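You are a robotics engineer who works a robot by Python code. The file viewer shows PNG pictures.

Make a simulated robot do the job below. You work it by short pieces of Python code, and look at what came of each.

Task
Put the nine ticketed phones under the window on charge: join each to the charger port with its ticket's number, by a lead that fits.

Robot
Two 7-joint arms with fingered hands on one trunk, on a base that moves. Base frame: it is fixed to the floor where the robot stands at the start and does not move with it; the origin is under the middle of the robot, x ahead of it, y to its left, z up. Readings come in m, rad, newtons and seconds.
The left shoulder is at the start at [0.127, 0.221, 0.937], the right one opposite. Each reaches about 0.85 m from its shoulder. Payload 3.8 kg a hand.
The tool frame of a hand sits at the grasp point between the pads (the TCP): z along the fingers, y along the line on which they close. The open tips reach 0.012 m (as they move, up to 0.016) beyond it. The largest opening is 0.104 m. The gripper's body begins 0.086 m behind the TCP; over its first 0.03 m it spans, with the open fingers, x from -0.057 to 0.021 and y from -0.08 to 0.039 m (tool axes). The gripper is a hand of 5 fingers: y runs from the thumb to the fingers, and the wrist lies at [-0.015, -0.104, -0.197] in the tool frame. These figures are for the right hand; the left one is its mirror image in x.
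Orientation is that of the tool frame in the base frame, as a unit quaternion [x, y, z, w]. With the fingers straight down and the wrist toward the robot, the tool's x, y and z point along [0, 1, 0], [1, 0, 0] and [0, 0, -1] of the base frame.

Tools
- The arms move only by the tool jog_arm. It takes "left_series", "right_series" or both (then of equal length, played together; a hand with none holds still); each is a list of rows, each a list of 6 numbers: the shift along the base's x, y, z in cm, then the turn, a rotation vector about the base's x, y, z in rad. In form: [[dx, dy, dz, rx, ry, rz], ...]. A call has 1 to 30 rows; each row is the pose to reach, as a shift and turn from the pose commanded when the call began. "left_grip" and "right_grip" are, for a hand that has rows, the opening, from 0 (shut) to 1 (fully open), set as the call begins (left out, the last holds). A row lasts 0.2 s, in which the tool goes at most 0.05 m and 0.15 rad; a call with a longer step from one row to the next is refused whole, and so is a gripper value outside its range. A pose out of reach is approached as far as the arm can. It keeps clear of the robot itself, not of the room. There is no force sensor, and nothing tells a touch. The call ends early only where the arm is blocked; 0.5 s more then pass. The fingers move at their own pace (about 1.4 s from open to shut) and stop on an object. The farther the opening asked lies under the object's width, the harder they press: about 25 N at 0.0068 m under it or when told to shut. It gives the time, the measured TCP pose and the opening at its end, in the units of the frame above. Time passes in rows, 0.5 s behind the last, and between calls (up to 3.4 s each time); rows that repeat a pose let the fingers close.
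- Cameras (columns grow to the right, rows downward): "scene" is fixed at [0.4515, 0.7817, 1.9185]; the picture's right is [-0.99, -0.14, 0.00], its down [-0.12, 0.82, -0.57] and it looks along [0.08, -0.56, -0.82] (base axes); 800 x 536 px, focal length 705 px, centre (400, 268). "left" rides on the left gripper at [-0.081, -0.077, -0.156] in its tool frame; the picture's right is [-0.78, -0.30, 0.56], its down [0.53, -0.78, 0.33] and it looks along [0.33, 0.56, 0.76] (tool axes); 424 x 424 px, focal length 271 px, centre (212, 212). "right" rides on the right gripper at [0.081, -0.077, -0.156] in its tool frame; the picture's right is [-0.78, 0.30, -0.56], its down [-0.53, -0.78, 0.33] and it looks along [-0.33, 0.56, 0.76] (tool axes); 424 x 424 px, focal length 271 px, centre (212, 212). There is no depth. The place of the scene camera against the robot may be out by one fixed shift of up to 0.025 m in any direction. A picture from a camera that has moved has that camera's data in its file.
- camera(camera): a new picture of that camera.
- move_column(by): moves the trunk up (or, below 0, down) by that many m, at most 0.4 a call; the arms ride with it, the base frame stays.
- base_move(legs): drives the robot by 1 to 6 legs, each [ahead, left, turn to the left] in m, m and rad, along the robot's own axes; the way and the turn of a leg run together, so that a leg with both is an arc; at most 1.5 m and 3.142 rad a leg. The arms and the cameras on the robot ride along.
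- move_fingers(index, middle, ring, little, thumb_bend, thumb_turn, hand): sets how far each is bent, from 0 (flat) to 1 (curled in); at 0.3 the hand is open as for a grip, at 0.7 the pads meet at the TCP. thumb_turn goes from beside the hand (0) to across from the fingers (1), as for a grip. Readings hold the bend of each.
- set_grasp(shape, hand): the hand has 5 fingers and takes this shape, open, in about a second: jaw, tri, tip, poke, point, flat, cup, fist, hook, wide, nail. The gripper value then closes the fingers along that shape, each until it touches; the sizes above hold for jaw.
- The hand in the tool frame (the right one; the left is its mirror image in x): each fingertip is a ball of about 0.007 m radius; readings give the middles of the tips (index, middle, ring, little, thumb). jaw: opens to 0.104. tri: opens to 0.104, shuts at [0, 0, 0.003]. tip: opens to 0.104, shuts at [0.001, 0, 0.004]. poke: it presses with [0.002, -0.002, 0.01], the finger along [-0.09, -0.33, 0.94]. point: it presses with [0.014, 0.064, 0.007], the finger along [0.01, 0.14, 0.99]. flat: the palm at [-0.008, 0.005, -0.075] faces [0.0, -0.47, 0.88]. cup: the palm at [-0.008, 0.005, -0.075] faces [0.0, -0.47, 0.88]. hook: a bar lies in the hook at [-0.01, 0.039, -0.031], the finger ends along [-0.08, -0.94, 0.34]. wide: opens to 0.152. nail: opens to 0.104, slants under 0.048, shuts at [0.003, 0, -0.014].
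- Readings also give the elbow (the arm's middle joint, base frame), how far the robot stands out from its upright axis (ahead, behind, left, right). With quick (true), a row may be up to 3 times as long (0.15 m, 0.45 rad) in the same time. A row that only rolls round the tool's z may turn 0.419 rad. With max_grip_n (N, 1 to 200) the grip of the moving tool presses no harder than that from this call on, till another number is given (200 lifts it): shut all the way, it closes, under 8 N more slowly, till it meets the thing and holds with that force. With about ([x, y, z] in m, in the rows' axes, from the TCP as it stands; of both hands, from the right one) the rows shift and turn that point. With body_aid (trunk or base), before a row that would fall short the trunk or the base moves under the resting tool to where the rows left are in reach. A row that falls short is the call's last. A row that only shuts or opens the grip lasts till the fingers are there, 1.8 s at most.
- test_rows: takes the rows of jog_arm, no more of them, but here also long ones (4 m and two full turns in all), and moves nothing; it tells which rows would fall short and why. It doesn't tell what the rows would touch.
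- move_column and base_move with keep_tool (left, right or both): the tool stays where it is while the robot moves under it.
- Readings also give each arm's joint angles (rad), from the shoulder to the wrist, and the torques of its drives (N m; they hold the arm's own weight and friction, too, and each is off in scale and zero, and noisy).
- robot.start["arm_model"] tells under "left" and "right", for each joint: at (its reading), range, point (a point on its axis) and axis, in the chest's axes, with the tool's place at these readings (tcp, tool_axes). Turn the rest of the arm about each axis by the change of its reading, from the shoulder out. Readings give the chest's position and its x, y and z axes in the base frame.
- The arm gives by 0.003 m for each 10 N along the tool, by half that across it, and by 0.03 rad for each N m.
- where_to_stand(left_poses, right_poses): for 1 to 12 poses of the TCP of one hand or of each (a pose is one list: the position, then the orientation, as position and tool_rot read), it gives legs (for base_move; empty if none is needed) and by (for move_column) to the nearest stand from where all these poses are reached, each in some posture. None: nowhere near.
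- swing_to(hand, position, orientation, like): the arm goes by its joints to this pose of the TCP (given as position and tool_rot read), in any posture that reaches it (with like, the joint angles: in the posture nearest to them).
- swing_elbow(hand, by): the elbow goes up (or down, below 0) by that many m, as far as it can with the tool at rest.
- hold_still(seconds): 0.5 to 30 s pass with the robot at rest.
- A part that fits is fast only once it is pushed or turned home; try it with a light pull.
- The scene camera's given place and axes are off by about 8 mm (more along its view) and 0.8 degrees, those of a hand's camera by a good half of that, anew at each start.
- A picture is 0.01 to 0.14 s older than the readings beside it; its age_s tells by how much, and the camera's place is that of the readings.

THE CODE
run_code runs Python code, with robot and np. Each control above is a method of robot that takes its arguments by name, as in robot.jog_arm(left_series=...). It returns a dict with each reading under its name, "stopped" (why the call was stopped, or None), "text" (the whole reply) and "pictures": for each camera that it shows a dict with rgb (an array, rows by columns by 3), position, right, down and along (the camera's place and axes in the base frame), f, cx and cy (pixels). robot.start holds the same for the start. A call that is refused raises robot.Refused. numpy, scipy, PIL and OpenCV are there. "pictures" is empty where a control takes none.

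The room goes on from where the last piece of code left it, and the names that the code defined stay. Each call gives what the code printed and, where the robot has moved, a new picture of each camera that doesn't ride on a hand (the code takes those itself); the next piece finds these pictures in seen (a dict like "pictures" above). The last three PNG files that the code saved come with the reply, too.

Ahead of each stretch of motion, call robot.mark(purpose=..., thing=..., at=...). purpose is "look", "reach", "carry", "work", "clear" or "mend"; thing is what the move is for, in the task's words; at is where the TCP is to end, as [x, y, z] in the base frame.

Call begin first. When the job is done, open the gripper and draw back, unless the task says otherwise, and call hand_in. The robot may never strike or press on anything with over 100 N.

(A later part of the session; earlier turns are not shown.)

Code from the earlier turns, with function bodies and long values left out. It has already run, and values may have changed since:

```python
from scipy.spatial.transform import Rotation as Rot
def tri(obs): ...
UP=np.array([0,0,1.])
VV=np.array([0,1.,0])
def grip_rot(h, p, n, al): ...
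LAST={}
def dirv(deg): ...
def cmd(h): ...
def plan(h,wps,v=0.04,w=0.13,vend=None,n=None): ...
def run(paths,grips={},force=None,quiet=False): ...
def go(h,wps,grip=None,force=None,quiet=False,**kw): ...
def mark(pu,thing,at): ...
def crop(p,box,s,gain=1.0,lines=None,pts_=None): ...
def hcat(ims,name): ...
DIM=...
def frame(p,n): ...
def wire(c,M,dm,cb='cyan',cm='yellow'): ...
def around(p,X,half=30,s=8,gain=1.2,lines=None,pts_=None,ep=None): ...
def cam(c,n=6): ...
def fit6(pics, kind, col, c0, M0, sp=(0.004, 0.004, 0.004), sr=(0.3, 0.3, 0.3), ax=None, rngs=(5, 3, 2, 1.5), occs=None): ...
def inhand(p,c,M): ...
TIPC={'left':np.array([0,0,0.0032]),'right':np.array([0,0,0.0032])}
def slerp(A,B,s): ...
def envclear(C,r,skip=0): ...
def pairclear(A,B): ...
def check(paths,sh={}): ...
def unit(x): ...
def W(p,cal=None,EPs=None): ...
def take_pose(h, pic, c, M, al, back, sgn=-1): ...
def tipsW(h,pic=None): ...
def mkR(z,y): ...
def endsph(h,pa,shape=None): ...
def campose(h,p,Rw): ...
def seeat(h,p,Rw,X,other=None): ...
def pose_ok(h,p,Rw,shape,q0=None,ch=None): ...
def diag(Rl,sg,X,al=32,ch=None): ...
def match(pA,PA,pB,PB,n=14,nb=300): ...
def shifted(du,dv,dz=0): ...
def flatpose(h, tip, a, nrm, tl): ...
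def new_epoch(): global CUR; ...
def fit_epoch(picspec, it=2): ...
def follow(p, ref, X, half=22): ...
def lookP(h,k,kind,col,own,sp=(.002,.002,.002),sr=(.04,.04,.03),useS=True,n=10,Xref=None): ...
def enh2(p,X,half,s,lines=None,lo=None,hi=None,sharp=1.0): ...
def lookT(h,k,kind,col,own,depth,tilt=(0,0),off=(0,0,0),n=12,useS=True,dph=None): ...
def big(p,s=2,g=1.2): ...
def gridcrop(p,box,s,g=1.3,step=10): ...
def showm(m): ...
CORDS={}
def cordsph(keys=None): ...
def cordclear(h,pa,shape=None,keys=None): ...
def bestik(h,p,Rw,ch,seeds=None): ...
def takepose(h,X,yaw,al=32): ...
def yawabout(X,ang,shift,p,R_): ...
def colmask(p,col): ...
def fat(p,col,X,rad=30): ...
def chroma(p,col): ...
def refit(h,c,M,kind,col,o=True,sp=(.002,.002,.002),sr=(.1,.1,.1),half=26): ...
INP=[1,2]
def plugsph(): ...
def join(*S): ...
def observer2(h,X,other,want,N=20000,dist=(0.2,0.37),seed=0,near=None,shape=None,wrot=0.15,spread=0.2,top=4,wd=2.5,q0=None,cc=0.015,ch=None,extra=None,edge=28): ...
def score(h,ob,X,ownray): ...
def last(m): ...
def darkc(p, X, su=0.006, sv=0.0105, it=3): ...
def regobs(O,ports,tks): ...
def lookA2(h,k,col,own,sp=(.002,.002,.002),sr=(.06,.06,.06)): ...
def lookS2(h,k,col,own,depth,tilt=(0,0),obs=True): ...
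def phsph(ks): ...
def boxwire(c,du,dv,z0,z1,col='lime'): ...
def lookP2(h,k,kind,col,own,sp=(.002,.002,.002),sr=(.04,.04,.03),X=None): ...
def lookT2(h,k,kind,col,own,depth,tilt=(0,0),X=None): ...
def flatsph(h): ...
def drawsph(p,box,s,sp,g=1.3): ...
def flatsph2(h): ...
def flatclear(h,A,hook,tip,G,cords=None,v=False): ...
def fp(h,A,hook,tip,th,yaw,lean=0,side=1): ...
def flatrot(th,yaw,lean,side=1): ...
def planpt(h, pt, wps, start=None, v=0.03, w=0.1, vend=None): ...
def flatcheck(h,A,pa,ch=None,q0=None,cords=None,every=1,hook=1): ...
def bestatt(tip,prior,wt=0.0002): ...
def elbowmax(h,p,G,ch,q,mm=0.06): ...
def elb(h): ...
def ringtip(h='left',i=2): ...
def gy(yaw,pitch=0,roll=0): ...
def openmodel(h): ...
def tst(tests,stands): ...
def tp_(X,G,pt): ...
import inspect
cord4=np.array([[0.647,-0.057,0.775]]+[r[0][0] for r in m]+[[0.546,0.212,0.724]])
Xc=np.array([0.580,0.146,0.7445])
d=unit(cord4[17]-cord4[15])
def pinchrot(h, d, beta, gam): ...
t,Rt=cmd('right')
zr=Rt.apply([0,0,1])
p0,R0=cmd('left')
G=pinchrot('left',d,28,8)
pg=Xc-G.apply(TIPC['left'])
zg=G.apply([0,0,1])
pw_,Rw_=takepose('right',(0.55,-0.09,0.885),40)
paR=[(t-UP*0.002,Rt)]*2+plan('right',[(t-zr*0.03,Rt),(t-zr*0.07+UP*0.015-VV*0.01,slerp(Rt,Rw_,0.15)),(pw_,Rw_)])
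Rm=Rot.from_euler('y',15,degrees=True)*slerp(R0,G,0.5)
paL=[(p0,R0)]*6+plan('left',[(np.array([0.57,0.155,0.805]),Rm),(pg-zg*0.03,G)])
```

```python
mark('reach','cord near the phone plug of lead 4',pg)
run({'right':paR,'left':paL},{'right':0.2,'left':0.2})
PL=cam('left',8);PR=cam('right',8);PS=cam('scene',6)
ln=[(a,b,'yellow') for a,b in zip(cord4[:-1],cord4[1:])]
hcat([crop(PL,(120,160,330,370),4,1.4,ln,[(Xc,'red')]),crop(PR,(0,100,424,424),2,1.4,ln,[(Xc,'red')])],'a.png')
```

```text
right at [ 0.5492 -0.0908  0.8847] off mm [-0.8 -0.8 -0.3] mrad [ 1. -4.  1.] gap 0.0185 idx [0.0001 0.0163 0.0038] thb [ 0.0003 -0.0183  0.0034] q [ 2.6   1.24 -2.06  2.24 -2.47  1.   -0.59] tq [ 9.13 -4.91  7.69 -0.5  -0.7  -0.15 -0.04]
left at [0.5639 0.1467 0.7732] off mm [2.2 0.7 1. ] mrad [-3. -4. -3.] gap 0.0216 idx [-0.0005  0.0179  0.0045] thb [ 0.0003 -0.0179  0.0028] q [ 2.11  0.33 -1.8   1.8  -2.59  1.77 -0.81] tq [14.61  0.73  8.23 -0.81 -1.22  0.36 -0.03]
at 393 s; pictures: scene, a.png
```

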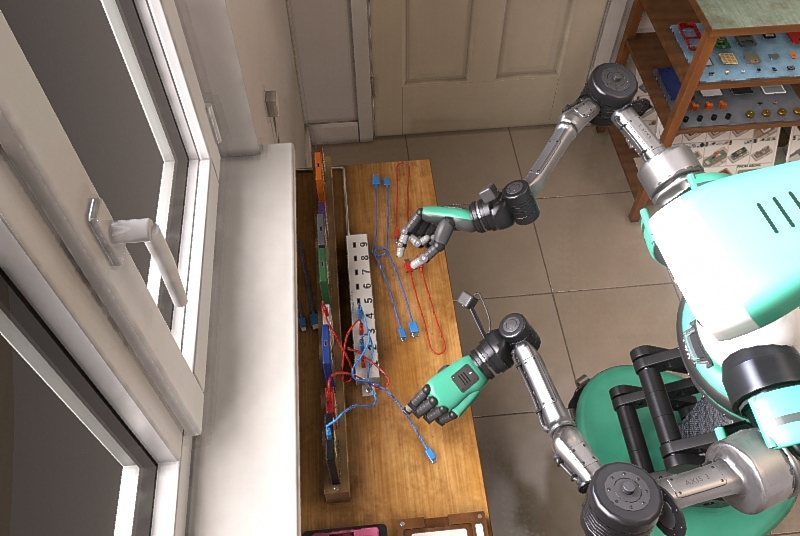

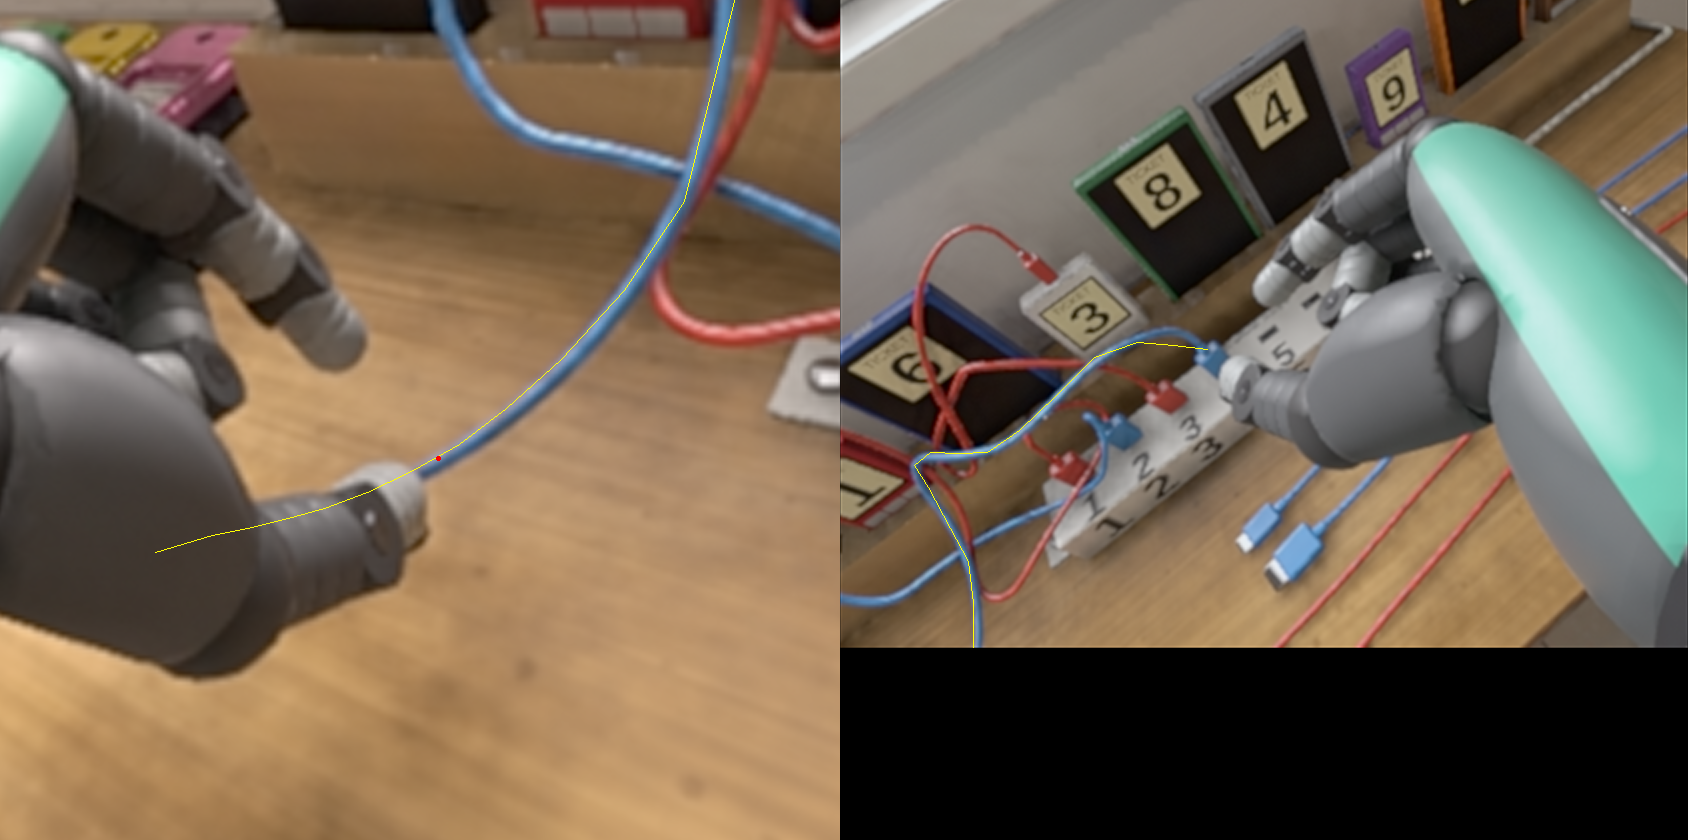

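```python
pg2=pg+zg*0.0015-np.array([0.001,0,0.0008])
go('left',[(pg2,G)],v=0.015)
run({'left':[cmd('left')]},{'left':0},force=6)
PL=cam('left',8)
hcat([crop(PL,(150,190,290,330),5,1.4)],'a.png')
```

```text
left at [0.5795 0.1472 0.7452] off mm [1.4 1.2 0.1] mrad [-4. -3. -3.] gap 0.0216 idx [-0.0005  0.0179  0.0045] thb [ 0.0003 -0.0179  0.0028] q [ 2.16  0.28 -1.94  1.72 -2.53  1.67 -0.72] tq [15.09  0.85  8.06 -1.86 -1.14  0.53 -0.03]
left at [0.5799 0.1471 0.7455] off mm [1.8 1.1 0.4] mrad [-4. -3. -3.] gap 0.0 idx [-0.0013  0.0057  0.0052] thb [ 0.0002 -0.0075  0.0035] q [ 2.16  0.28 -1.94  1.72 -2.53  1.67 -0.72] tq [15.29  0.42  7.93 -1.66 -1.15  0.52 -0.03]
at 396 s; pictures: scene, a.png
```

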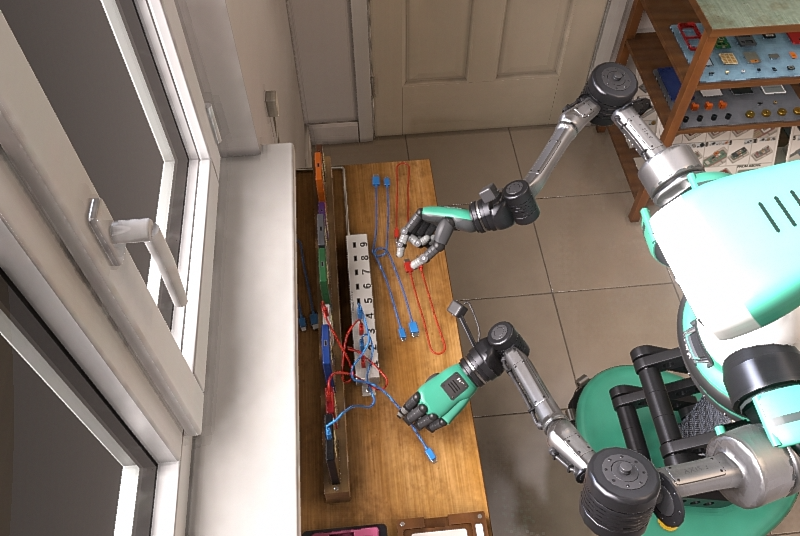

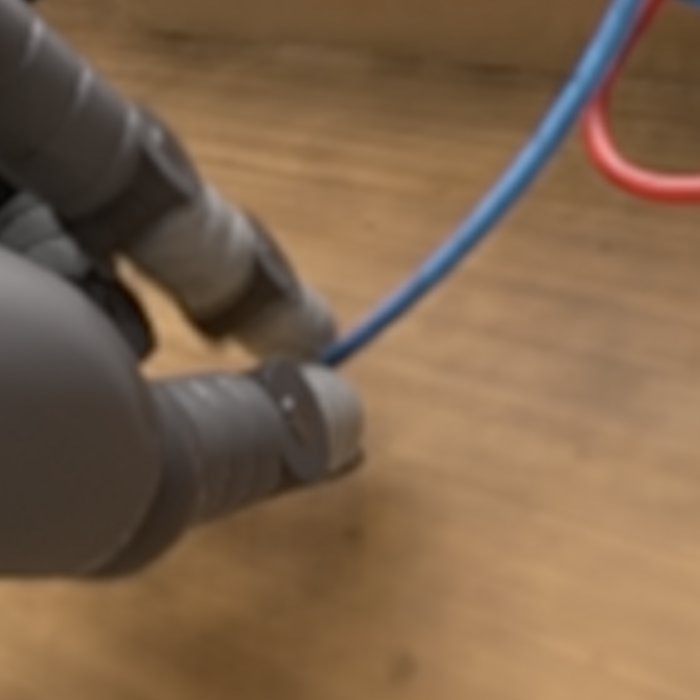

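```python
dt_=G.inv().apply(d);nt_=G.inv().apply(unit(UP-d*(d@UP)));print(dt_,nt_)
def hang(Gp,pp,Lh=0.087,fr=0.6):
    dd=Gp.apply(dt_);nn=Gp.apply(nt_);ax=np.cross(dd,-UP);an=np.arctan2(np.linalg.norm(ax),-dd@UP);Rd=Rot.from_rotvec(unit(ax)*an*fr);Rh_=Rot.from_rotvec(unit(ax)*an*fr*0.65)
    return pp+Rh_.apply(dd)*Lh,frame(Rd.apply(dd),Rd.apply(nn))
for pp in[(0.55,0.12,0.94)]:
 for az in(-80,-60,-40):
  for dn in(35,50):
   for ro in(-15,0,15):
    z=np.array([np.cos(np.radians(az))*np.cos(np.radians(dn)),np.sin(np.radians(az))*np.cos(np.radians(dn)),-np.sin(np.radians(dn))])
    Gp=mkR(z,dirv(az+90))*Rot.from_euler('z',ro,degrees=True);cc,MM=hang(Gp,np.array(pp))
    if MM[1,2]>0: MM=frame(MM[:,0],-MM[:,2])
    GR=grip_rot('right',MM[:,0],MM[:,2],32);pR=cc-0.005*MM[:,0]-GR.apply(TIPC['right'])
    q,e,mg,sp=pose_ok('left',np.array(pp),Gp,('tip',0));q2,e2,mg2,sp2=pose_ok('right',pR,GR,('tip',0.025))
    print(az,dn,ro,'c',np.round(cc,3),'ax',np.round(MM[:,0],2),'yaw %.0f'%np.degrees(np.arctan2(-MM[1,2],-MM[0,2])),'L e%.3f m%.2f j6 %.2f'%(e,mg,q[5]),'R e%.3f m%.2f j6 %.2f'%(e2,mg2,q2[5]),'pair %.3f'%pairclear(sp,sp2),'env',envclear(*sp)[0],envclear(*sp2)[0],'turn %.0f'%np.degrees((Gp*G.inv()).magnitude()))
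```

```text
[ 0.9903 -0.      0.1392] [ 0.1229  0.4695 -0.8744]
-80 35 -15 c [0.491 0.113 0.877] ax [-0.47 -0.05 -0.88] yaw 102 L e0.000 m0.47 j6 1.54 R e0.000 m0.87 j6 0.94 pair 0.042 env 0.1479 0.1294 turn 79
-80 35 0 c [0.499 0.123 0.87 ] ax [-0.4   0.02 -0.92] yaw 95 L e0.000 m0.57 j6 1.44 R e0.000 m0.74 j6 0.76 pair 0.043 env 0.1448 0.1223 turn 70
-80 35 15 c [0.509 0.13  0.864] ax [-0.31  0.08 -0.95] yaw 88 L e0.000 m0.69 j6 1.32 R e0.000 m0.64 j6 0.62 pair 0.043 env 0.1422 0.1161 turn 62
-80 50 -15 c [0.487 0.112 0.881] ax [-0.51 -0.06 -0.86] yaw 116 L e0.000 m0.26 j6 1.75 R e0.000 m0.59 j6 1.15 pair 0.037 env 0.1493 0.1227 turn 74
-80 50 0 c [0.493 0.125 0.875] ax [-0.45  0.04 -0.89] yaw 106 L e0.000 m0.35 j6 1.65 R e0.000 m0.75 j6 0.88 pair 0.038 env 0.1477 0.1208 turn 63
-80 50 15 c [0.502 0.136 0.869] ax [-0.38  0.12 -0.92] yaw 97 L e0.000 m0.45 j6 1.56 R e0.000 m0.75 j6 0.65 pair 0.038 env 0.145 0.1158 turn 54
-60 35 -15 c [0.514 0.122 0.861] ax [-0.28  0.02 -0.96] yaw 104 L e0.000 m0.60 j6 1.40 R e0.000 m0.73 j6 0.75 pair 0.042 env 0.1453 0.1128 turn 57
-60 35 0 c [0.524 0.132 0.858] ax [-0.2   0.09 -0.98] yaw 98 L e0.000 m0.60 j6 1.30 R e0.000 m0.77 j6 0.56 pair 0.041 env 0.1446 0.1079 turn 50
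-60 35 15 c [0.535 0.14  0.857] ax [-0.11  0.15 -0.98] yaw 93 L e0.000 m0.52 j6 1.18 R e0.000 m0.17 j6 -0.15 pair 0.040 env 0.1443 0.1026 turn 46
-60 50 -15 c [0.504 0.127 0.866] ax [-0.36  0.06 -0.93] yaw 111 L e0.000 m0.41 j6 1.60 R e0.000 m0.56 j6 0.89 pair 0.037 env 0.1465 0.1086 turn 51
-60 50 0 c [0.513 0.138 0.863] ax [-0.29  0.14 -0.95] yaw 103 L e0.000 m0.49 j6 1.52 R e0.000 m0.72 j6 0.65 pair 0.037 env 0.1454 0.1072 turn 42
-60 50 15 c [0.524 0.148 0.862] ax [-0.2   0.21 -0.96] yaw 95 L e0.000 m0.60 j6 1.41 R e0.000 m0.18 j6 -0.26 pair 0.036 env 0.1447 0.1054 turn 36
-40 35 -15 c [0.526 0.129 0.857] ax [-0.18  0.07 -0.98] yaw 115 L e0.000 m0.49 j6 1.52 R e0.000 m0.37 j6 0.88 pair 0.041 env 0.1454 0.0948 turn 44
-40 35 0 c [0.535 0.14  0.857] ax [-0.12  0.15 -0.98] yaw 110 L e0.000 m0.46 j6 1.45 R e0.000 m0.18 j6 -0.55 pair 0.040 env 0.1451 0.0915 turn 37
-40 35 15 c [0.545 0.15  0.858] ax [-0.04  0.23 -0.97] yaw 104 L e0.000 m0.28 j6 1.36 R e0.000 m0.29 j6 -0.38 pair 0.038 env 0.145 0.0894 turn 34
-40 50 -15 c [0.517 0.139 0.862] ax [-0.25  0.14 -0.96] yaw 115 L e0.000 m0.40 j6 1.60 R e0.000 m0.41 j6 0.87 pair 0.036 env 0.1458 0.0953 turn 34
-40 50 0 c [0.526 0.15  0.862] ax [-0.18  0.23 -0.96] yaw 107 L e0.000 m0.48 j6 1.52 R e0.000 m0.22 j6 -0.51 pair 0.035 env 0.1451 0.0941 turn 26
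-40 50 15 c [0.537 0.159 0.863] ax [-0.1   0.3  -0.95] yaw 100 L e0.000 m0.56 j6 1.41 R e0.000 m0.38 j6 -0.28 pair 0.034 env 0.1447 0.0933 turn 25
at 396 s; pictures: none, as the robot has not moved
```

```python
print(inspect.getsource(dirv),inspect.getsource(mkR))
def azel(az,dn=0): return np.array([np.cos(np.radians(az))*np.cos(np.radians(dn)),np.sin(np.radians(az))*np.cos(np.radians(dn)),-np.sin(np.radians(dn))])
def hrot(az,dn,ro=0): # fingers toward az, dn below level; ro=0: tool y level and to the left of the fingers
    z=azel(az,dn);y=azel(az+90);return Rot.from_matrix(np.array([np.cross(y,z),y,z]).T)*Rot.from_euler('z',ro,degrees=True)
for pp in[(0.55,0.12,0.94)]:
 for az in(-100,-85,-70):
  for dn in(35,50):
   for ro in(-20,0,20):
    Gp=hrot(az,dn,ro);cc,MM=hang(Gp,np.array(pp))
    if MM[1,2]>0: MM=frame(MM[:,0],-MM[:,2])
    GR=grip_rot('right',MM[:,0],MM[:,2],32);pR=cc-0.005*MM[:,0]-GR.apply(TIPC['right'])
    q,e,mg,sp=pose_ok('left',np.array(pp),Gp,('tip',0));q2,e2,mg2,sp2=pose_ok('right',pR,GR,('tip',0.025))
    print(az,dn,ro,'c',np.round(cc,3),'ax',np.round(MM[:,0],2),'yaw %.0f'%np.degrees(np.arctan2(-MM[1,2],-MM[0,2])),'L e%.3f m%.2f j6 %.2f'%(e,mg,q[5]),'R e%.3f m%.2f j6 %.2f'%(e2,mg2,q2[5]),'pair %.3f'%pairclear(sp,sp2),'env',envclear(*sp)[0],envclear(*sp2)[0],'turn %.0f'%np.degrees((Gp*G.inv()).magnitude()))
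```

```text
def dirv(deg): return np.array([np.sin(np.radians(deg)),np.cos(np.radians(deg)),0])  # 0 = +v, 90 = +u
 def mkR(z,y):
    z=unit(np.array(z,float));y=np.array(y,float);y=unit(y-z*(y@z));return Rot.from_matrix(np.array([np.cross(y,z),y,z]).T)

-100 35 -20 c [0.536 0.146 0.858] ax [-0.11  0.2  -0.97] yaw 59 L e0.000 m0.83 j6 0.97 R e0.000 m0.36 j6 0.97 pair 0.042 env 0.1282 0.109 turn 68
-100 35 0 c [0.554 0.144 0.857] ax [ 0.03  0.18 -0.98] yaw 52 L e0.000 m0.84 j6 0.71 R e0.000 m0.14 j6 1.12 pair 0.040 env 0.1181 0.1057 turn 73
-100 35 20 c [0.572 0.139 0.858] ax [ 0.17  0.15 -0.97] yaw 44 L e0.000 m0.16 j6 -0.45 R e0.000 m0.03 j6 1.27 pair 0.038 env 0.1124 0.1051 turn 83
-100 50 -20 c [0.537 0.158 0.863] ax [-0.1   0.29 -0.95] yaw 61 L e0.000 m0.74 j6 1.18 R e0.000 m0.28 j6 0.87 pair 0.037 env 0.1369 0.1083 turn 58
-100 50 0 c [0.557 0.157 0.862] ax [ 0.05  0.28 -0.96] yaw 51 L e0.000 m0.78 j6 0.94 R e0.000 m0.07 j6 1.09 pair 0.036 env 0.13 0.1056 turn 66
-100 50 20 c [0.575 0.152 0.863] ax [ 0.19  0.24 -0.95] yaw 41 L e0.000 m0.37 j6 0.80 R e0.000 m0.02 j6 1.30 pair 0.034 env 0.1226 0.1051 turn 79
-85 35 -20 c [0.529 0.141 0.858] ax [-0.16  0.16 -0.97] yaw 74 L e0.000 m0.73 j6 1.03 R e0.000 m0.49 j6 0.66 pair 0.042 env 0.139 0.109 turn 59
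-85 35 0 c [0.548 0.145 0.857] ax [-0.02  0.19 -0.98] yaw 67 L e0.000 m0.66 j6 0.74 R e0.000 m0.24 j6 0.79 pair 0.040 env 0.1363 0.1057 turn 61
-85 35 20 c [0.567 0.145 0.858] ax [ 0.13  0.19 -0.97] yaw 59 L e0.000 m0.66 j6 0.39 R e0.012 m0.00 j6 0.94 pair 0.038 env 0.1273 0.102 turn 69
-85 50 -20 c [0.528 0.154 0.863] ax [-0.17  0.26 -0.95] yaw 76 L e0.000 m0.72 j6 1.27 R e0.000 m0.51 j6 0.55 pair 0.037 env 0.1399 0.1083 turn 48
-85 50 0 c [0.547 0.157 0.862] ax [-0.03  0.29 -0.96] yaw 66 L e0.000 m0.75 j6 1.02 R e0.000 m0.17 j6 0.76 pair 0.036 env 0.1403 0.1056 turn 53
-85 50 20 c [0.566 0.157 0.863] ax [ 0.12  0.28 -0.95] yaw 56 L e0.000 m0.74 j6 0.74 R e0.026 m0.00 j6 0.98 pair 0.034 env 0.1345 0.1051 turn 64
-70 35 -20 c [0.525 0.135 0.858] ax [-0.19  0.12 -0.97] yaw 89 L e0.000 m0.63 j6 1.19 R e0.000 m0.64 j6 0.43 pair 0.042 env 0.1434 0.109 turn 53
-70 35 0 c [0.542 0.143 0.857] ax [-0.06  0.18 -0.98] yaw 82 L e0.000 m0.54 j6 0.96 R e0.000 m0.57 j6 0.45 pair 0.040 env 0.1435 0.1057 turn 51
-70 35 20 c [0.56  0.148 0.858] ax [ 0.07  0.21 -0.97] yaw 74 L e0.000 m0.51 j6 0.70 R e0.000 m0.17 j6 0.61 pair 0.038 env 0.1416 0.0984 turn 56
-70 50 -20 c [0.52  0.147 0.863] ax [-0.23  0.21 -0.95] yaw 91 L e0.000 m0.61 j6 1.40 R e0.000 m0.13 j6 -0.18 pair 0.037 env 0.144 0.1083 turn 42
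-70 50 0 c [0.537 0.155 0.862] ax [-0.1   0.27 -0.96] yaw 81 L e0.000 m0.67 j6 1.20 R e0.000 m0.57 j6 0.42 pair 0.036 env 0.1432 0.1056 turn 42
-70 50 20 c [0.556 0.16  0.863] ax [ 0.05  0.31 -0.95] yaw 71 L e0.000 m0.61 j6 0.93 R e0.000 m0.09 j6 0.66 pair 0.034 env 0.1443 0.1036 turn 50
at 396 s; pictures: none, as the robot has not moved
```

```python
Gp=hrot(-85,35,-15);pp=np.array([0.55,0.12,0.94]);cc,MM=hang(Gp,pp)
if MM[1,2]>0: MM=frame(MM[:,0],-MM[:,2])
GR=grip_rot('right',MM[:,0],MM[:,2],32);pR=cc-0.005*MM[:,0]-GR.apply(TIPC['right']);zr=GR.apply([0,0,1])
p0,R0=cmd('left')
paL=plan('left',[(p0+np.array([-0.01,0.005,0.05]),slerp(R0,Gp,0.1)),(np.array([0.553,0.135,0.88]),slerp(R0,Gp,0.6)),(pp,Gp)],v=0.03,vend=0.008)
paR=plan('right',[(pR-azel(72)*0.075+UP*0.01,GR)],n=len(paL))
check({'left':paL,'right':paR});cordclear('left',paL,keys=[1,2,3]);cordclear('right',paR,keys=[1,2,3])
mark('carry','phone plug of lead 4 to the right hand',pp)
run({'left':paL,'right':paR})
PL=cam('left',6);PR=cam('right',6);PS=cam('scene',4)
hcat([big(PL,2,1.4),big(PR,2,1.4)],'a.png')
```

```text
left n 11 err 0.0000 margin 0.36 |j6| 0.96 body ((0.0443, 10, 'table'), 0) fingers ((0.0255, 3, 'table'), 0) q [ 2.14  0.79 -1.37  1.81 -1.77  0.96 -1.34]
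right n 11 err 0.0000 margin 0.27 |j6| 0.65 body ((0.1179, 8, 'table'), 10) fingers ((0.1303, 0, 'ph8'), 0) q [ 1.95  1.11 -1.45  2.16 -2.16  0.65 -1.  ]
between (0.0732, 10)
cords left (0.0376, 0, 1, [0.622, 0.142, 0.794])
cords right (0.1073, 4, 0, [0.652, -0.013, 0.828])
left at [0.5498 0.1199 0.9399] off mm [-0.2 -0.1 -0.1] mrad [ 0. -2.  1.] gap 0.0 idx [-0.0013  0.0057  0.0052] thb [ 0.0002 -0.0075  0.0035] q [ 2.21  0.8  -1.45  1.82 -1.74  0.92 -1.33] tq [14.49 -1.01  9.48 -1.91 -0.49 -0.83 -0.05]
right at [0.5103 0.0685 0.8735] off mm [-0.5  1.  -0.2] mrad [ 8. -4. -0.] gap 0.0185 idx [0.0001 0.0163 0.0038] thb [ 0.0003 -0.0183  0.0034] q [ 2.48  1.07 -2.02  2.17 -2.24  0.46 -0.74] tq [10.74 -3.43  8.17 -0.43 -0.28 -0.47 -0.04]
at 400 s; pictures: scene, a.png
```

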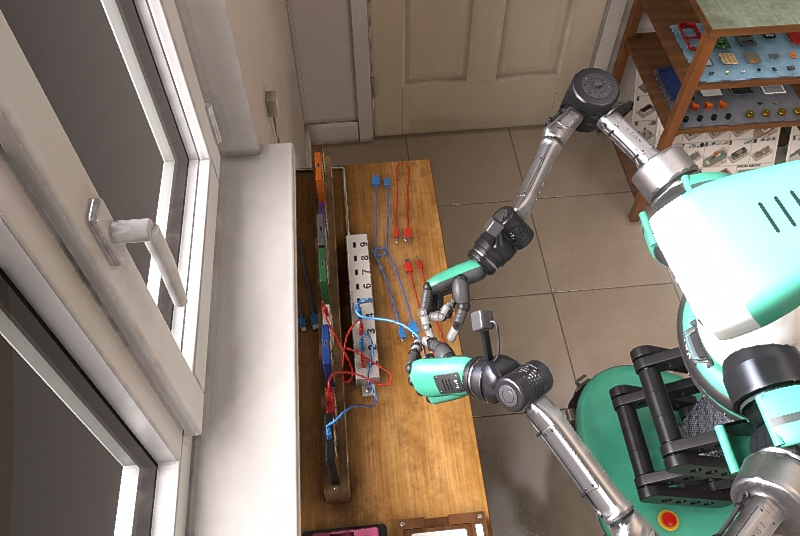

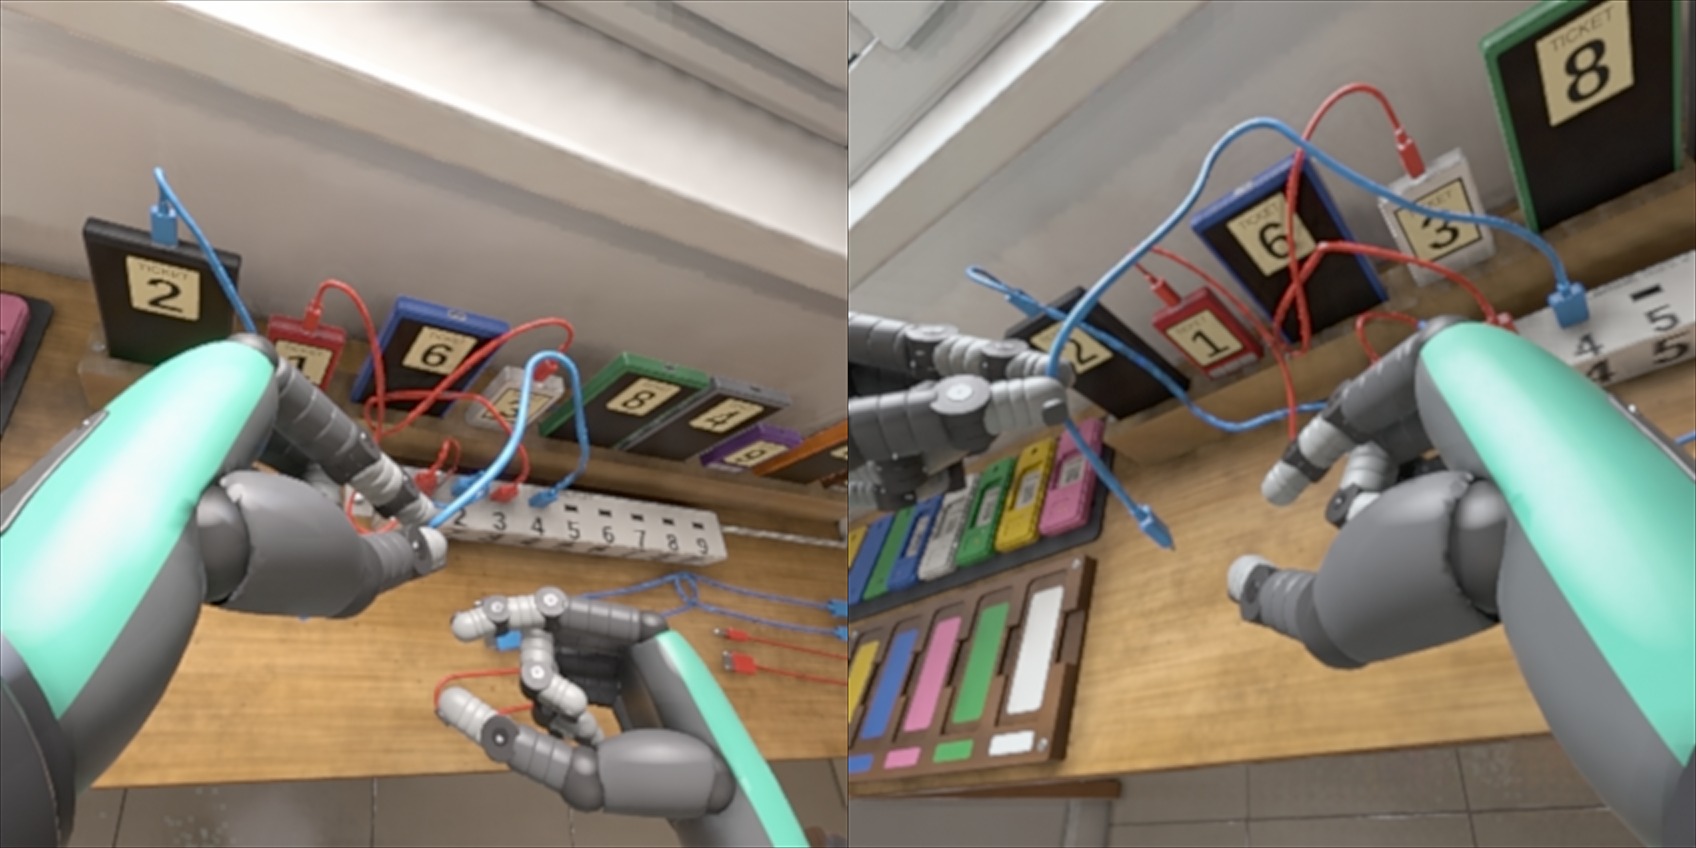

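```python
PR=cam('right',12);PL=cam('left',8)
u,v=fat(PR,'blue',cc,40);print(u,v)
X0,r=tri([(W(PR),152,262),(W(PL),152,305)]);print(X0,r,np.linalg.norm(X0-pp))
ims=[]
for yw in(20,70,120,160):
    M0=frame(unit(X0-pp)+np.array([0,0,-0.6]),-azel(yw))
    c,M,E,x=fit6([PR],'C','blue',X0,M0,sp=(.002,.002,.002),sr=(.4,.15,.15));print(yw,c,M[:,0],'yaw %.0f'%np.degrees(np.arctan2(-M[1,2],-M[0,2])))
    ims.append(around(PR,c,20,10,1.4,wire(c,M,DIM['C']),None,E[0]))
hcat(ims,'a.png');hcat([enh2(PR,X0,20,16,sharp=0.5),enh2(PL,X0,20,16,sharp=0.5)],'b.png')
```

```text
145.34026853273437 256.1201388285218
[0.5353 0.1415 0.8555] [array([-0.6,  2.4]), array([ 1.2, -2.2])] 0.08839978057881588
20 [0.5362 0.1405 0.856 ] [-0.2038  0.2215 -0.9536] yaw -42
70 [0.5364 0.1409 0.8556] [-0.1687  0.1707 -0.9708] yaw 126
120 [0.5363 0.1407 0.8557] [-0.1499  0.1894 -0.9704] yaw 126
160 [0.5367 0.1413 0.8553] [-0.2118  0.2064 -0.9553] yaw 138
at 400 s; pictures: a.png, b.png
```

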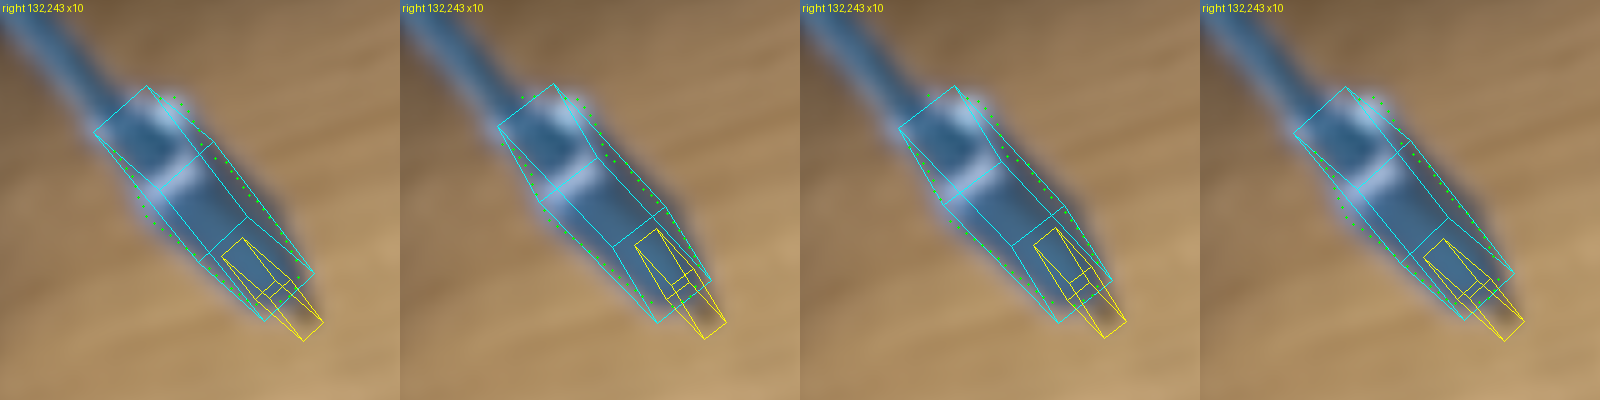

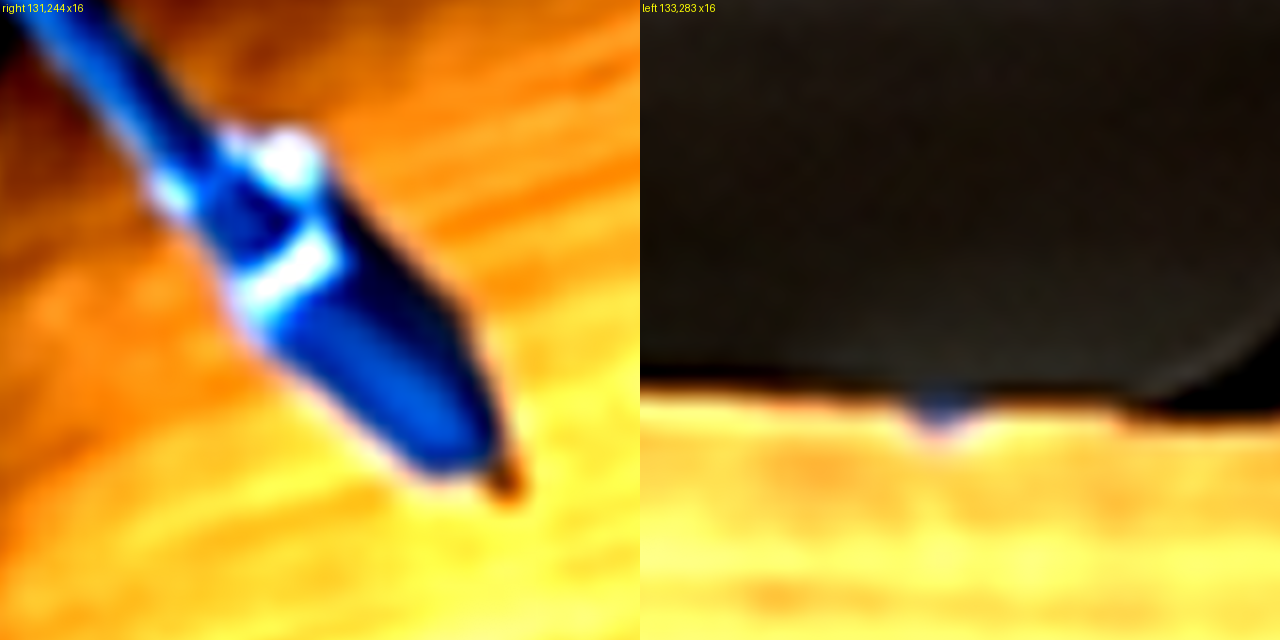

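```python
c=np.array([0.5363,0.1407,0.8557]);M=frame([-0.155,0.185,-0.97],-azel(124))
dR=Rot.from_euler('z',-45,degrees=True);p0,R0=cmd('left')
pL2=c+dR.apply(p0-c);GL2=dR*R0;M2=dR.as_matrix()@M
GR=grip_rot('right',M2[:,0],M2[:,2],32);pR=c-0.005*M2[:,0]-GR.apply(TIPC['right']);zr=GR.apply([0,0,1]);print(M2[:,0],zr)
paL=plan('left',[(c+Rot.from_euler('z',-22,degrees=True).apply(p0-c),slerp(R0,GL2,0.5)),(pL2,GL2)],w=0.11)
paR=plan('right',[(pR-zr*0.03,GR)],n=len(paL)+2)
check({'left':paL,'right':paR+[(pR,GR)]});cordclear('left',paL,keys=[1,2,3]);cordclear('right',paR,keys=[1,2,3])
```

```text
[ 0.0212  0.2405 -0.9704] [ 0.1735  0.9346 -0.3107]
left n 12 err 0.0000 margin 0.45 |j6| 0.91 body ((0.1089, 18, 'ph2'), 8) fingers ((0.1379, 2, 'ph6'), 4) q [ 1.94  0.53 -1.07  1.24 -1.13  1.3  -2.54]
right n 12 err 0.0000 margin 0.34 |j6| 0.48 body ((0.1015, 8, 'table'), 11) fingers ((0.1259, 2, 'ph6'), 11) q [ 1.68  0.88 -1.29  2.03 -2.52  0.54 -0.93]
between (0.0428, 11)
cords left (0.0752, 8, 18, [0.668, 0.197, 0.897])
cords right (0.0893, 10, 8, [0.6, 0.08, 0.77])
at 400 s; pictures: none, as the robot has not moved
```

```python
mark('reach','phone plug of lead 4',pR)
run({'left':paL,'right':paR})
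PR1=cam('right',12);PL1=cam('left',8);PS=cam('scene',6)
hcat([big(PL1,2,1.4),big(PR1,2,1.4)],'b.png')
c1,M1,E,x=fit6([PR1],'C','blue',c,M2,sp=(.003,.003,.003),sr=(.3,.15,.15),rngs=(7,5,3,2,1.5));print(c1,M1[:,0],'yaw %.0f'%np.degrees(np.arctan2(-M1[1,2],-M1[0,2])))
hcat([around(PR1,c1,24,11,1.4,wire(c1,M1,DIM['C']),None,E[0]),around(PL1,c1,24,11,1.4,wire(c1,M1,DIM['C'])),around(PS,c1,24,11,1.4,wire(c1,M1,DIM['C']))],'a.png')
```

```text
left at [0.5301 0.1172 0.94  ] off mm [-1.2  0.8  0. ] mrad [ 2.  5. -2.] gap 0.0 idx [-0.0013  0.0057  0.0052] thb [ 0.0002 -0.0075  0.0035] q [ 2.02  0.57 -1.21  1.25 -1.01  1.24 -2.58] tq [16.52 -0.28  8.37  0.31  0.56 -0.75 -0.01]
right at [0.5316 0.1075 0.8713] off mm [ 1.2 -1.   0.4] mrad [ 2. -2.  5.] gap 0.0185 idx [0.0001 0.0163 0.0038] thb [ 0.0003 -0.0183  0.0034] q [ 2.14  0.99 -1.77  2.06 -2.65  0.37 -0.58] tq [11.31 -2.15  8.79  0.54 -0.37 -0.27 -0.02]
[0.536  0.1412 0.8546] [ 0.0717  0.2304 -0.9704] yaw 111
at 402 s; pictures: scene, b.png, a.png
```

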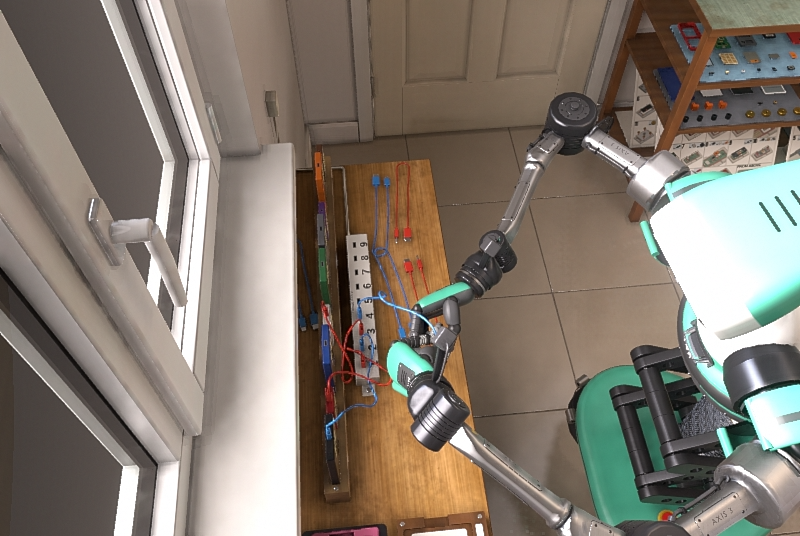

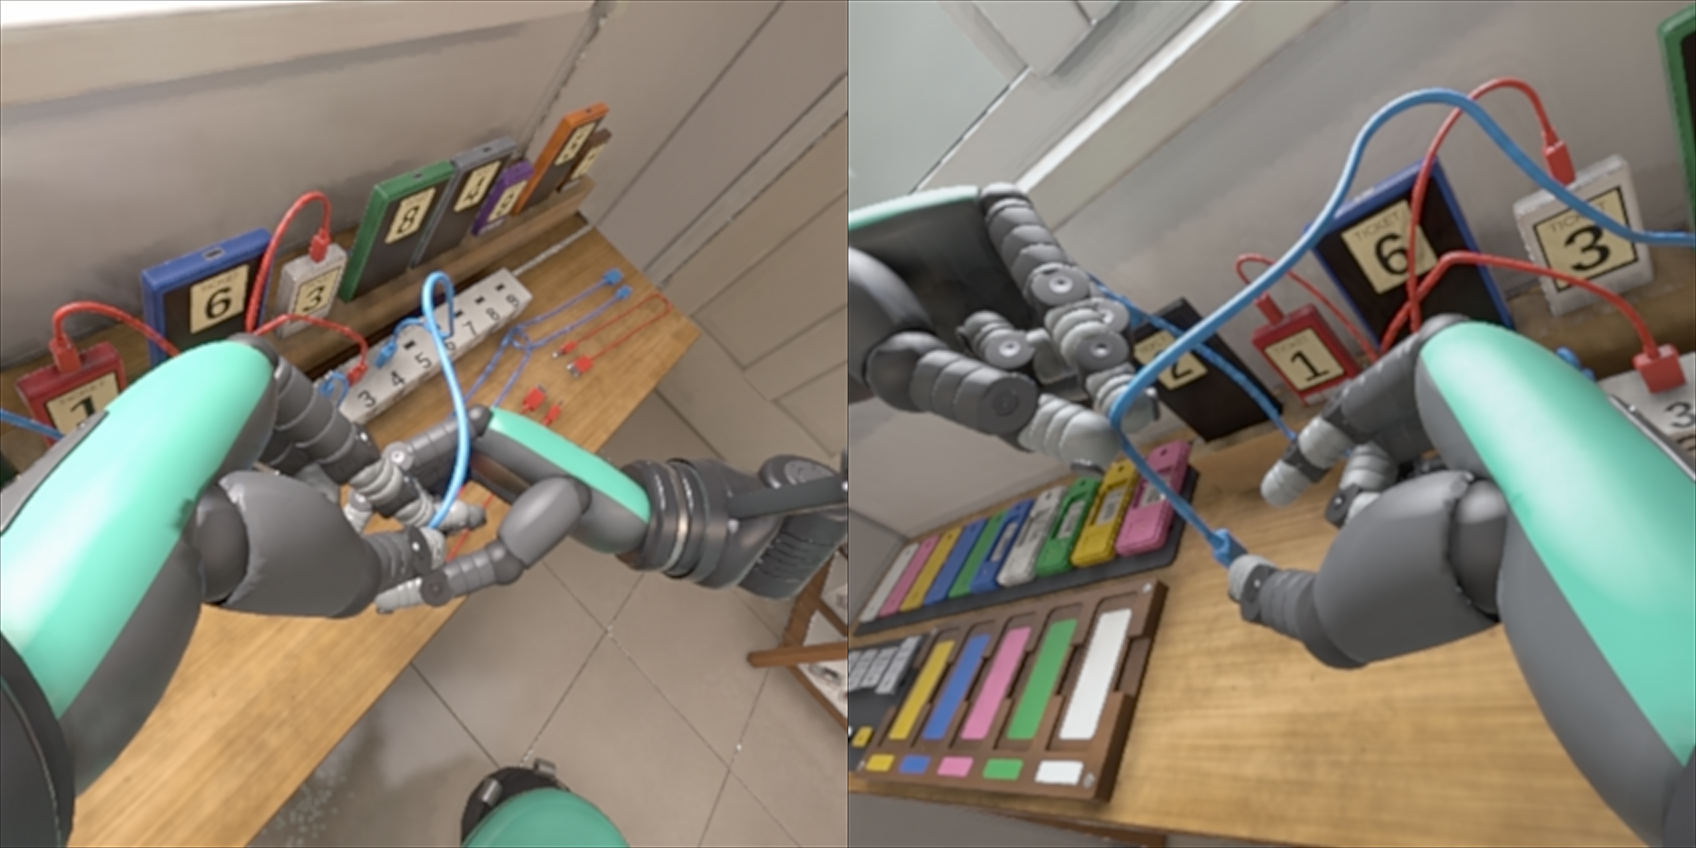

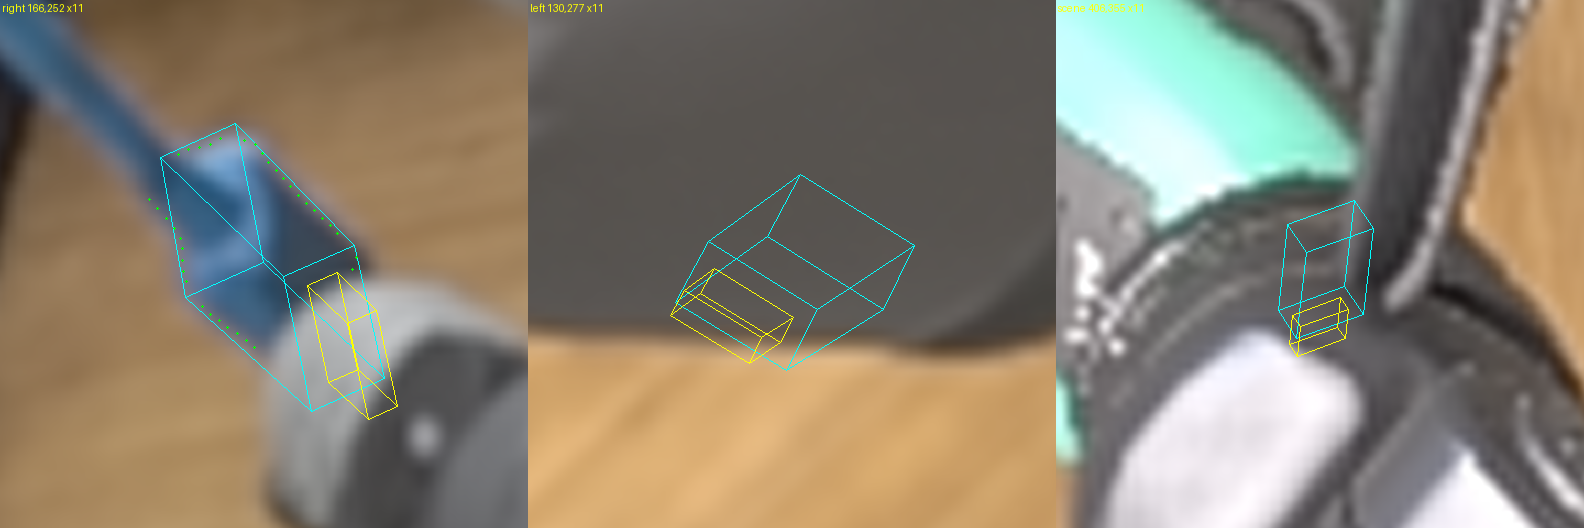

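```python
ims=[enh2(PR1,c1,18,11,sharp=0.7)]
for yw in(70,85,100):
    ims.append(enh2(PR1,c1,18,11,wire(c1,frame(M1[:,0],-azel(yw)),DIM['C']),sharp=0.7))
hcat(ims,'a.png')
```

```text
at 402 s; pictures: a.png
```

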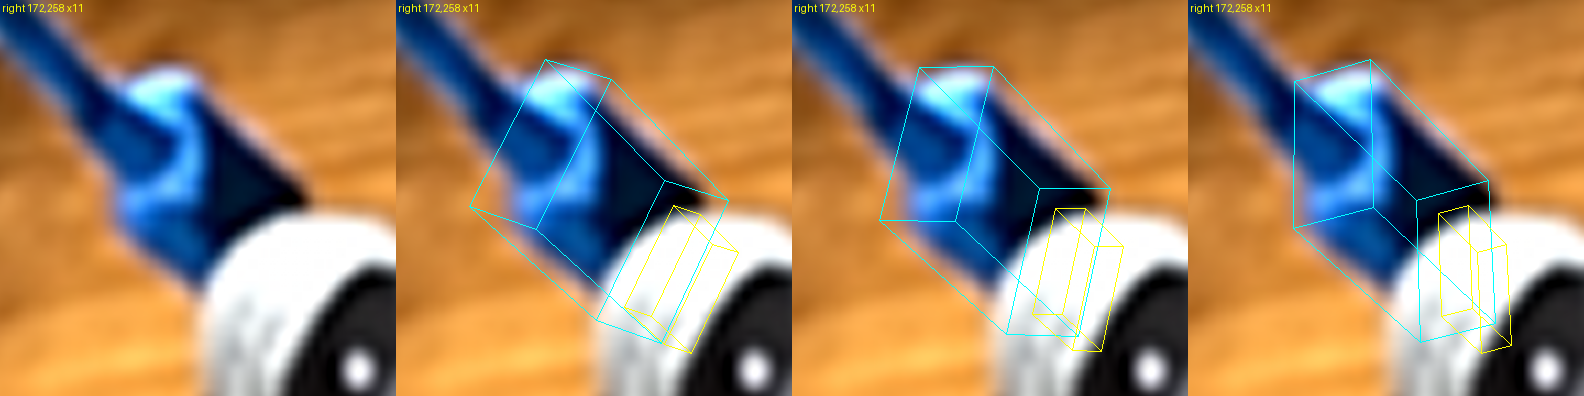

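```python
dR=Rot.from_euler('z',-8,degrees=True);p0,R0=cmd('left')
c=c1.copy();M2=dR.as_matrix()@frame(M1[:,0],-azel(92))
pt,Rt=take_pose('right',PR1,c,M2,32,0.0045,sgn=1);zr=Rt.apply([0,0,1])
paL=plan('left',[(c+dR.apply(p0-c),dR*R0)],n=3)
paR=plan('right',[(pt-zr*0.018,Rt),(pt,Rt)],v=0.01)
check({'left':paL,'right':paR})
run({'left':paL,'right':paR})
P=cam('right',12);O=cam('left',8)
c2,M3,E,x=fit6([P],'C','blue',c,M2,sp=(.001,.002,.002),sr=(.05,.1,.1),rngs=(5,3,2,1.5))
ct,Mt=inhand(P,c2,M3);T=np.array(LAST['right_fingertips']);mid=(T[0]+T[4])/2
print(c2,'in hand',ct,'alpha %.1f'%np.degrees(np.arcsin(Mt[2,0])),'pinch',np.round(1e3*Mt.T@(mid-ct),1),Mt[1])
hcat([enh2(P,c2,24,11,wire(c2,M3,DIM['C']),sharp=0.7),enh2(P,c2,24,11,sharp=0.7),around(O,c2,36,7,1.4,wire(c2,M3,DIM['C']))],'a.png')
```

```text
left n 5 err 0.0000 margin 0.28 |j6| 1.28 body ((0.1063, 18, 'ph2'), 2) fingers ((0.1407, 2, 'ph6'), 0) q [ 1.98  0.46 -1.1   1.09 -1.04  1.4  -2.71]
right n 5 err 0.0000 margin 0.23 |j6| 0.31 body ((0.1022, 8, 'table'), 4) fingers ((0.1262, 2, 'ph6'), 4) q [ 1.74  0.9  -1.38  2.   -2.55  0.39 -0.99]
between (0.0416, 4)
left at [0.5273 0.1172 0.9396] off mm [-0.7 -0.1 -0.4] mrad [2. 4. 1.] gap 0.0 idx [-0.0013  0.0057  0.0052] thb [ 0.0002 -0.0075  0.0035] q [ 2.03  0.48 -1.19  1.1  -0.96  1.37 -2.72] tq [17.11  0.22  7.95  0.62  0.67 -0.54 -0.01]
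right at [0.5337 0.1376 0.8605] off mm [-0.4  0.7  0.1] mrad [-1.  3.  6.] gap 0.0185 idx [0.0001 0.0163 0.0038] thb [ 0.0003 -0.0183  0.0034] q [ 1.94  0.92 -1.59  2.   -2.69  0.34 -0.74] tq [12.68 -0.84  8.82  1.88 -0.2  -0.33 -0.03]
[0.5366 0.1417 0.8544] in hand [-0.004   0.002   0.0058] alpha 34.3 pinch [-5.  -2.5 -0.7] [0.102  0.9939 0.0416]
at 404 s; pictures: scene, a.png
```

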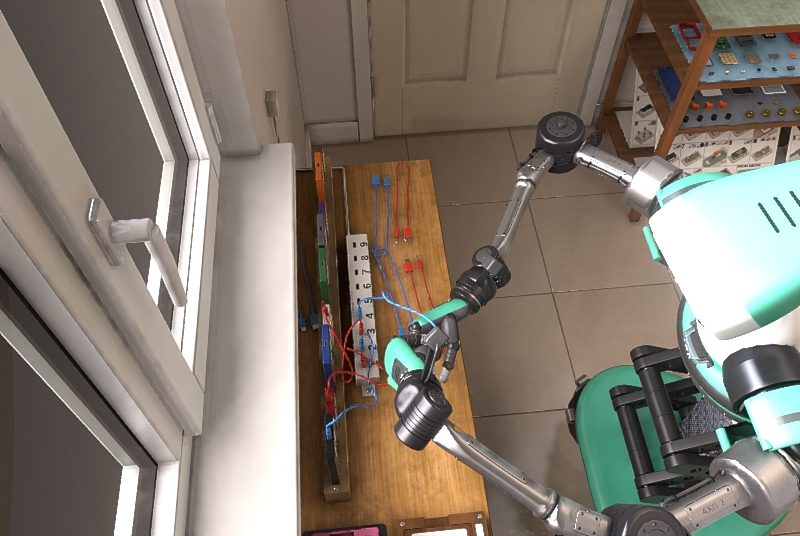

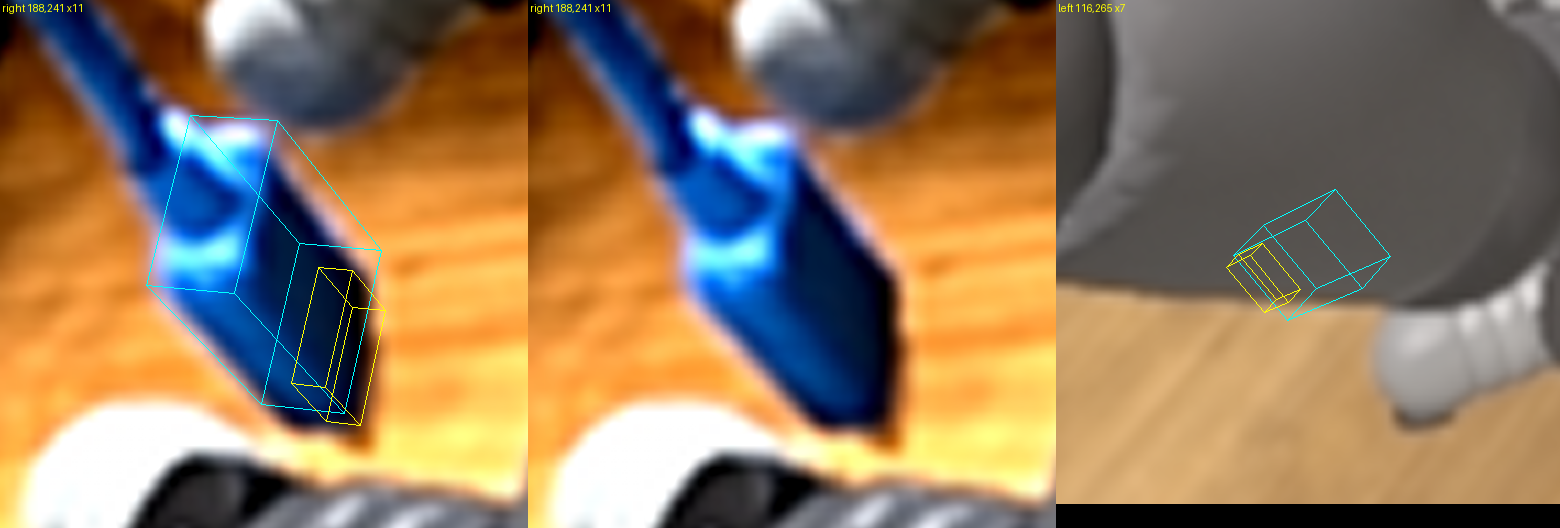

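```python
ims=[]
for yw in(80,95,110):
    c2,M3,E,x=fit6([P],'C','blue',c,frame(M2[:,0],-azel(yw)),sp=(.003,.003,.003),sr=(.4,.15,.15),rngs=(5,3,2,1.5))
    ct,Mt=inhand(P,c2,M3)
    print(c2,M3[:,0],'yaw %.0f'%np.degrees(np.arctan2(-M3[1,2],-M3[0,2])),'in hand',ct,'alpha %.1f'%np.degrees(np.arcsin(Mt[2,0])),'pinch',np.round(1e3*Mt.T@(mid-ct),1),Mt[1])
    ims.append(around(P,c2,24,11,1.4,wire(c2,M3,DIM['C']),None,E[0]))
hcat(ims,'a.png')
```

```text
[0.5363 0.1425 0.8542] [ 0.0793  0.1838 -0.9798] yaw 106 in hand [-0.004   0.0016  0.0066] alpha 30.0 pinch [-5.1 -2.6 -0.5] [-0.0168  0.9335  0.3581]
[0.5361 0.1423 0.8544] [ 0.0823  0.1785 -0.9805] yaw 107 in hand [-0.0039  0.0014  0.0063] alpha 29.7 pinch [-4.8 -2.4 -0.6] [-0.0134  0.9292  0.3693]
[0.536  0.1421 0.8545] [ 0.0886  0.1778 -0.9801] yaw 107 in hand [-0.0038  0.0014  0.0061] alpha 29.7 pinch [-4.6 -2.3 -0.7] [-0.007   0.9256  0.3786]
at 404 s; pictures: a.png
```

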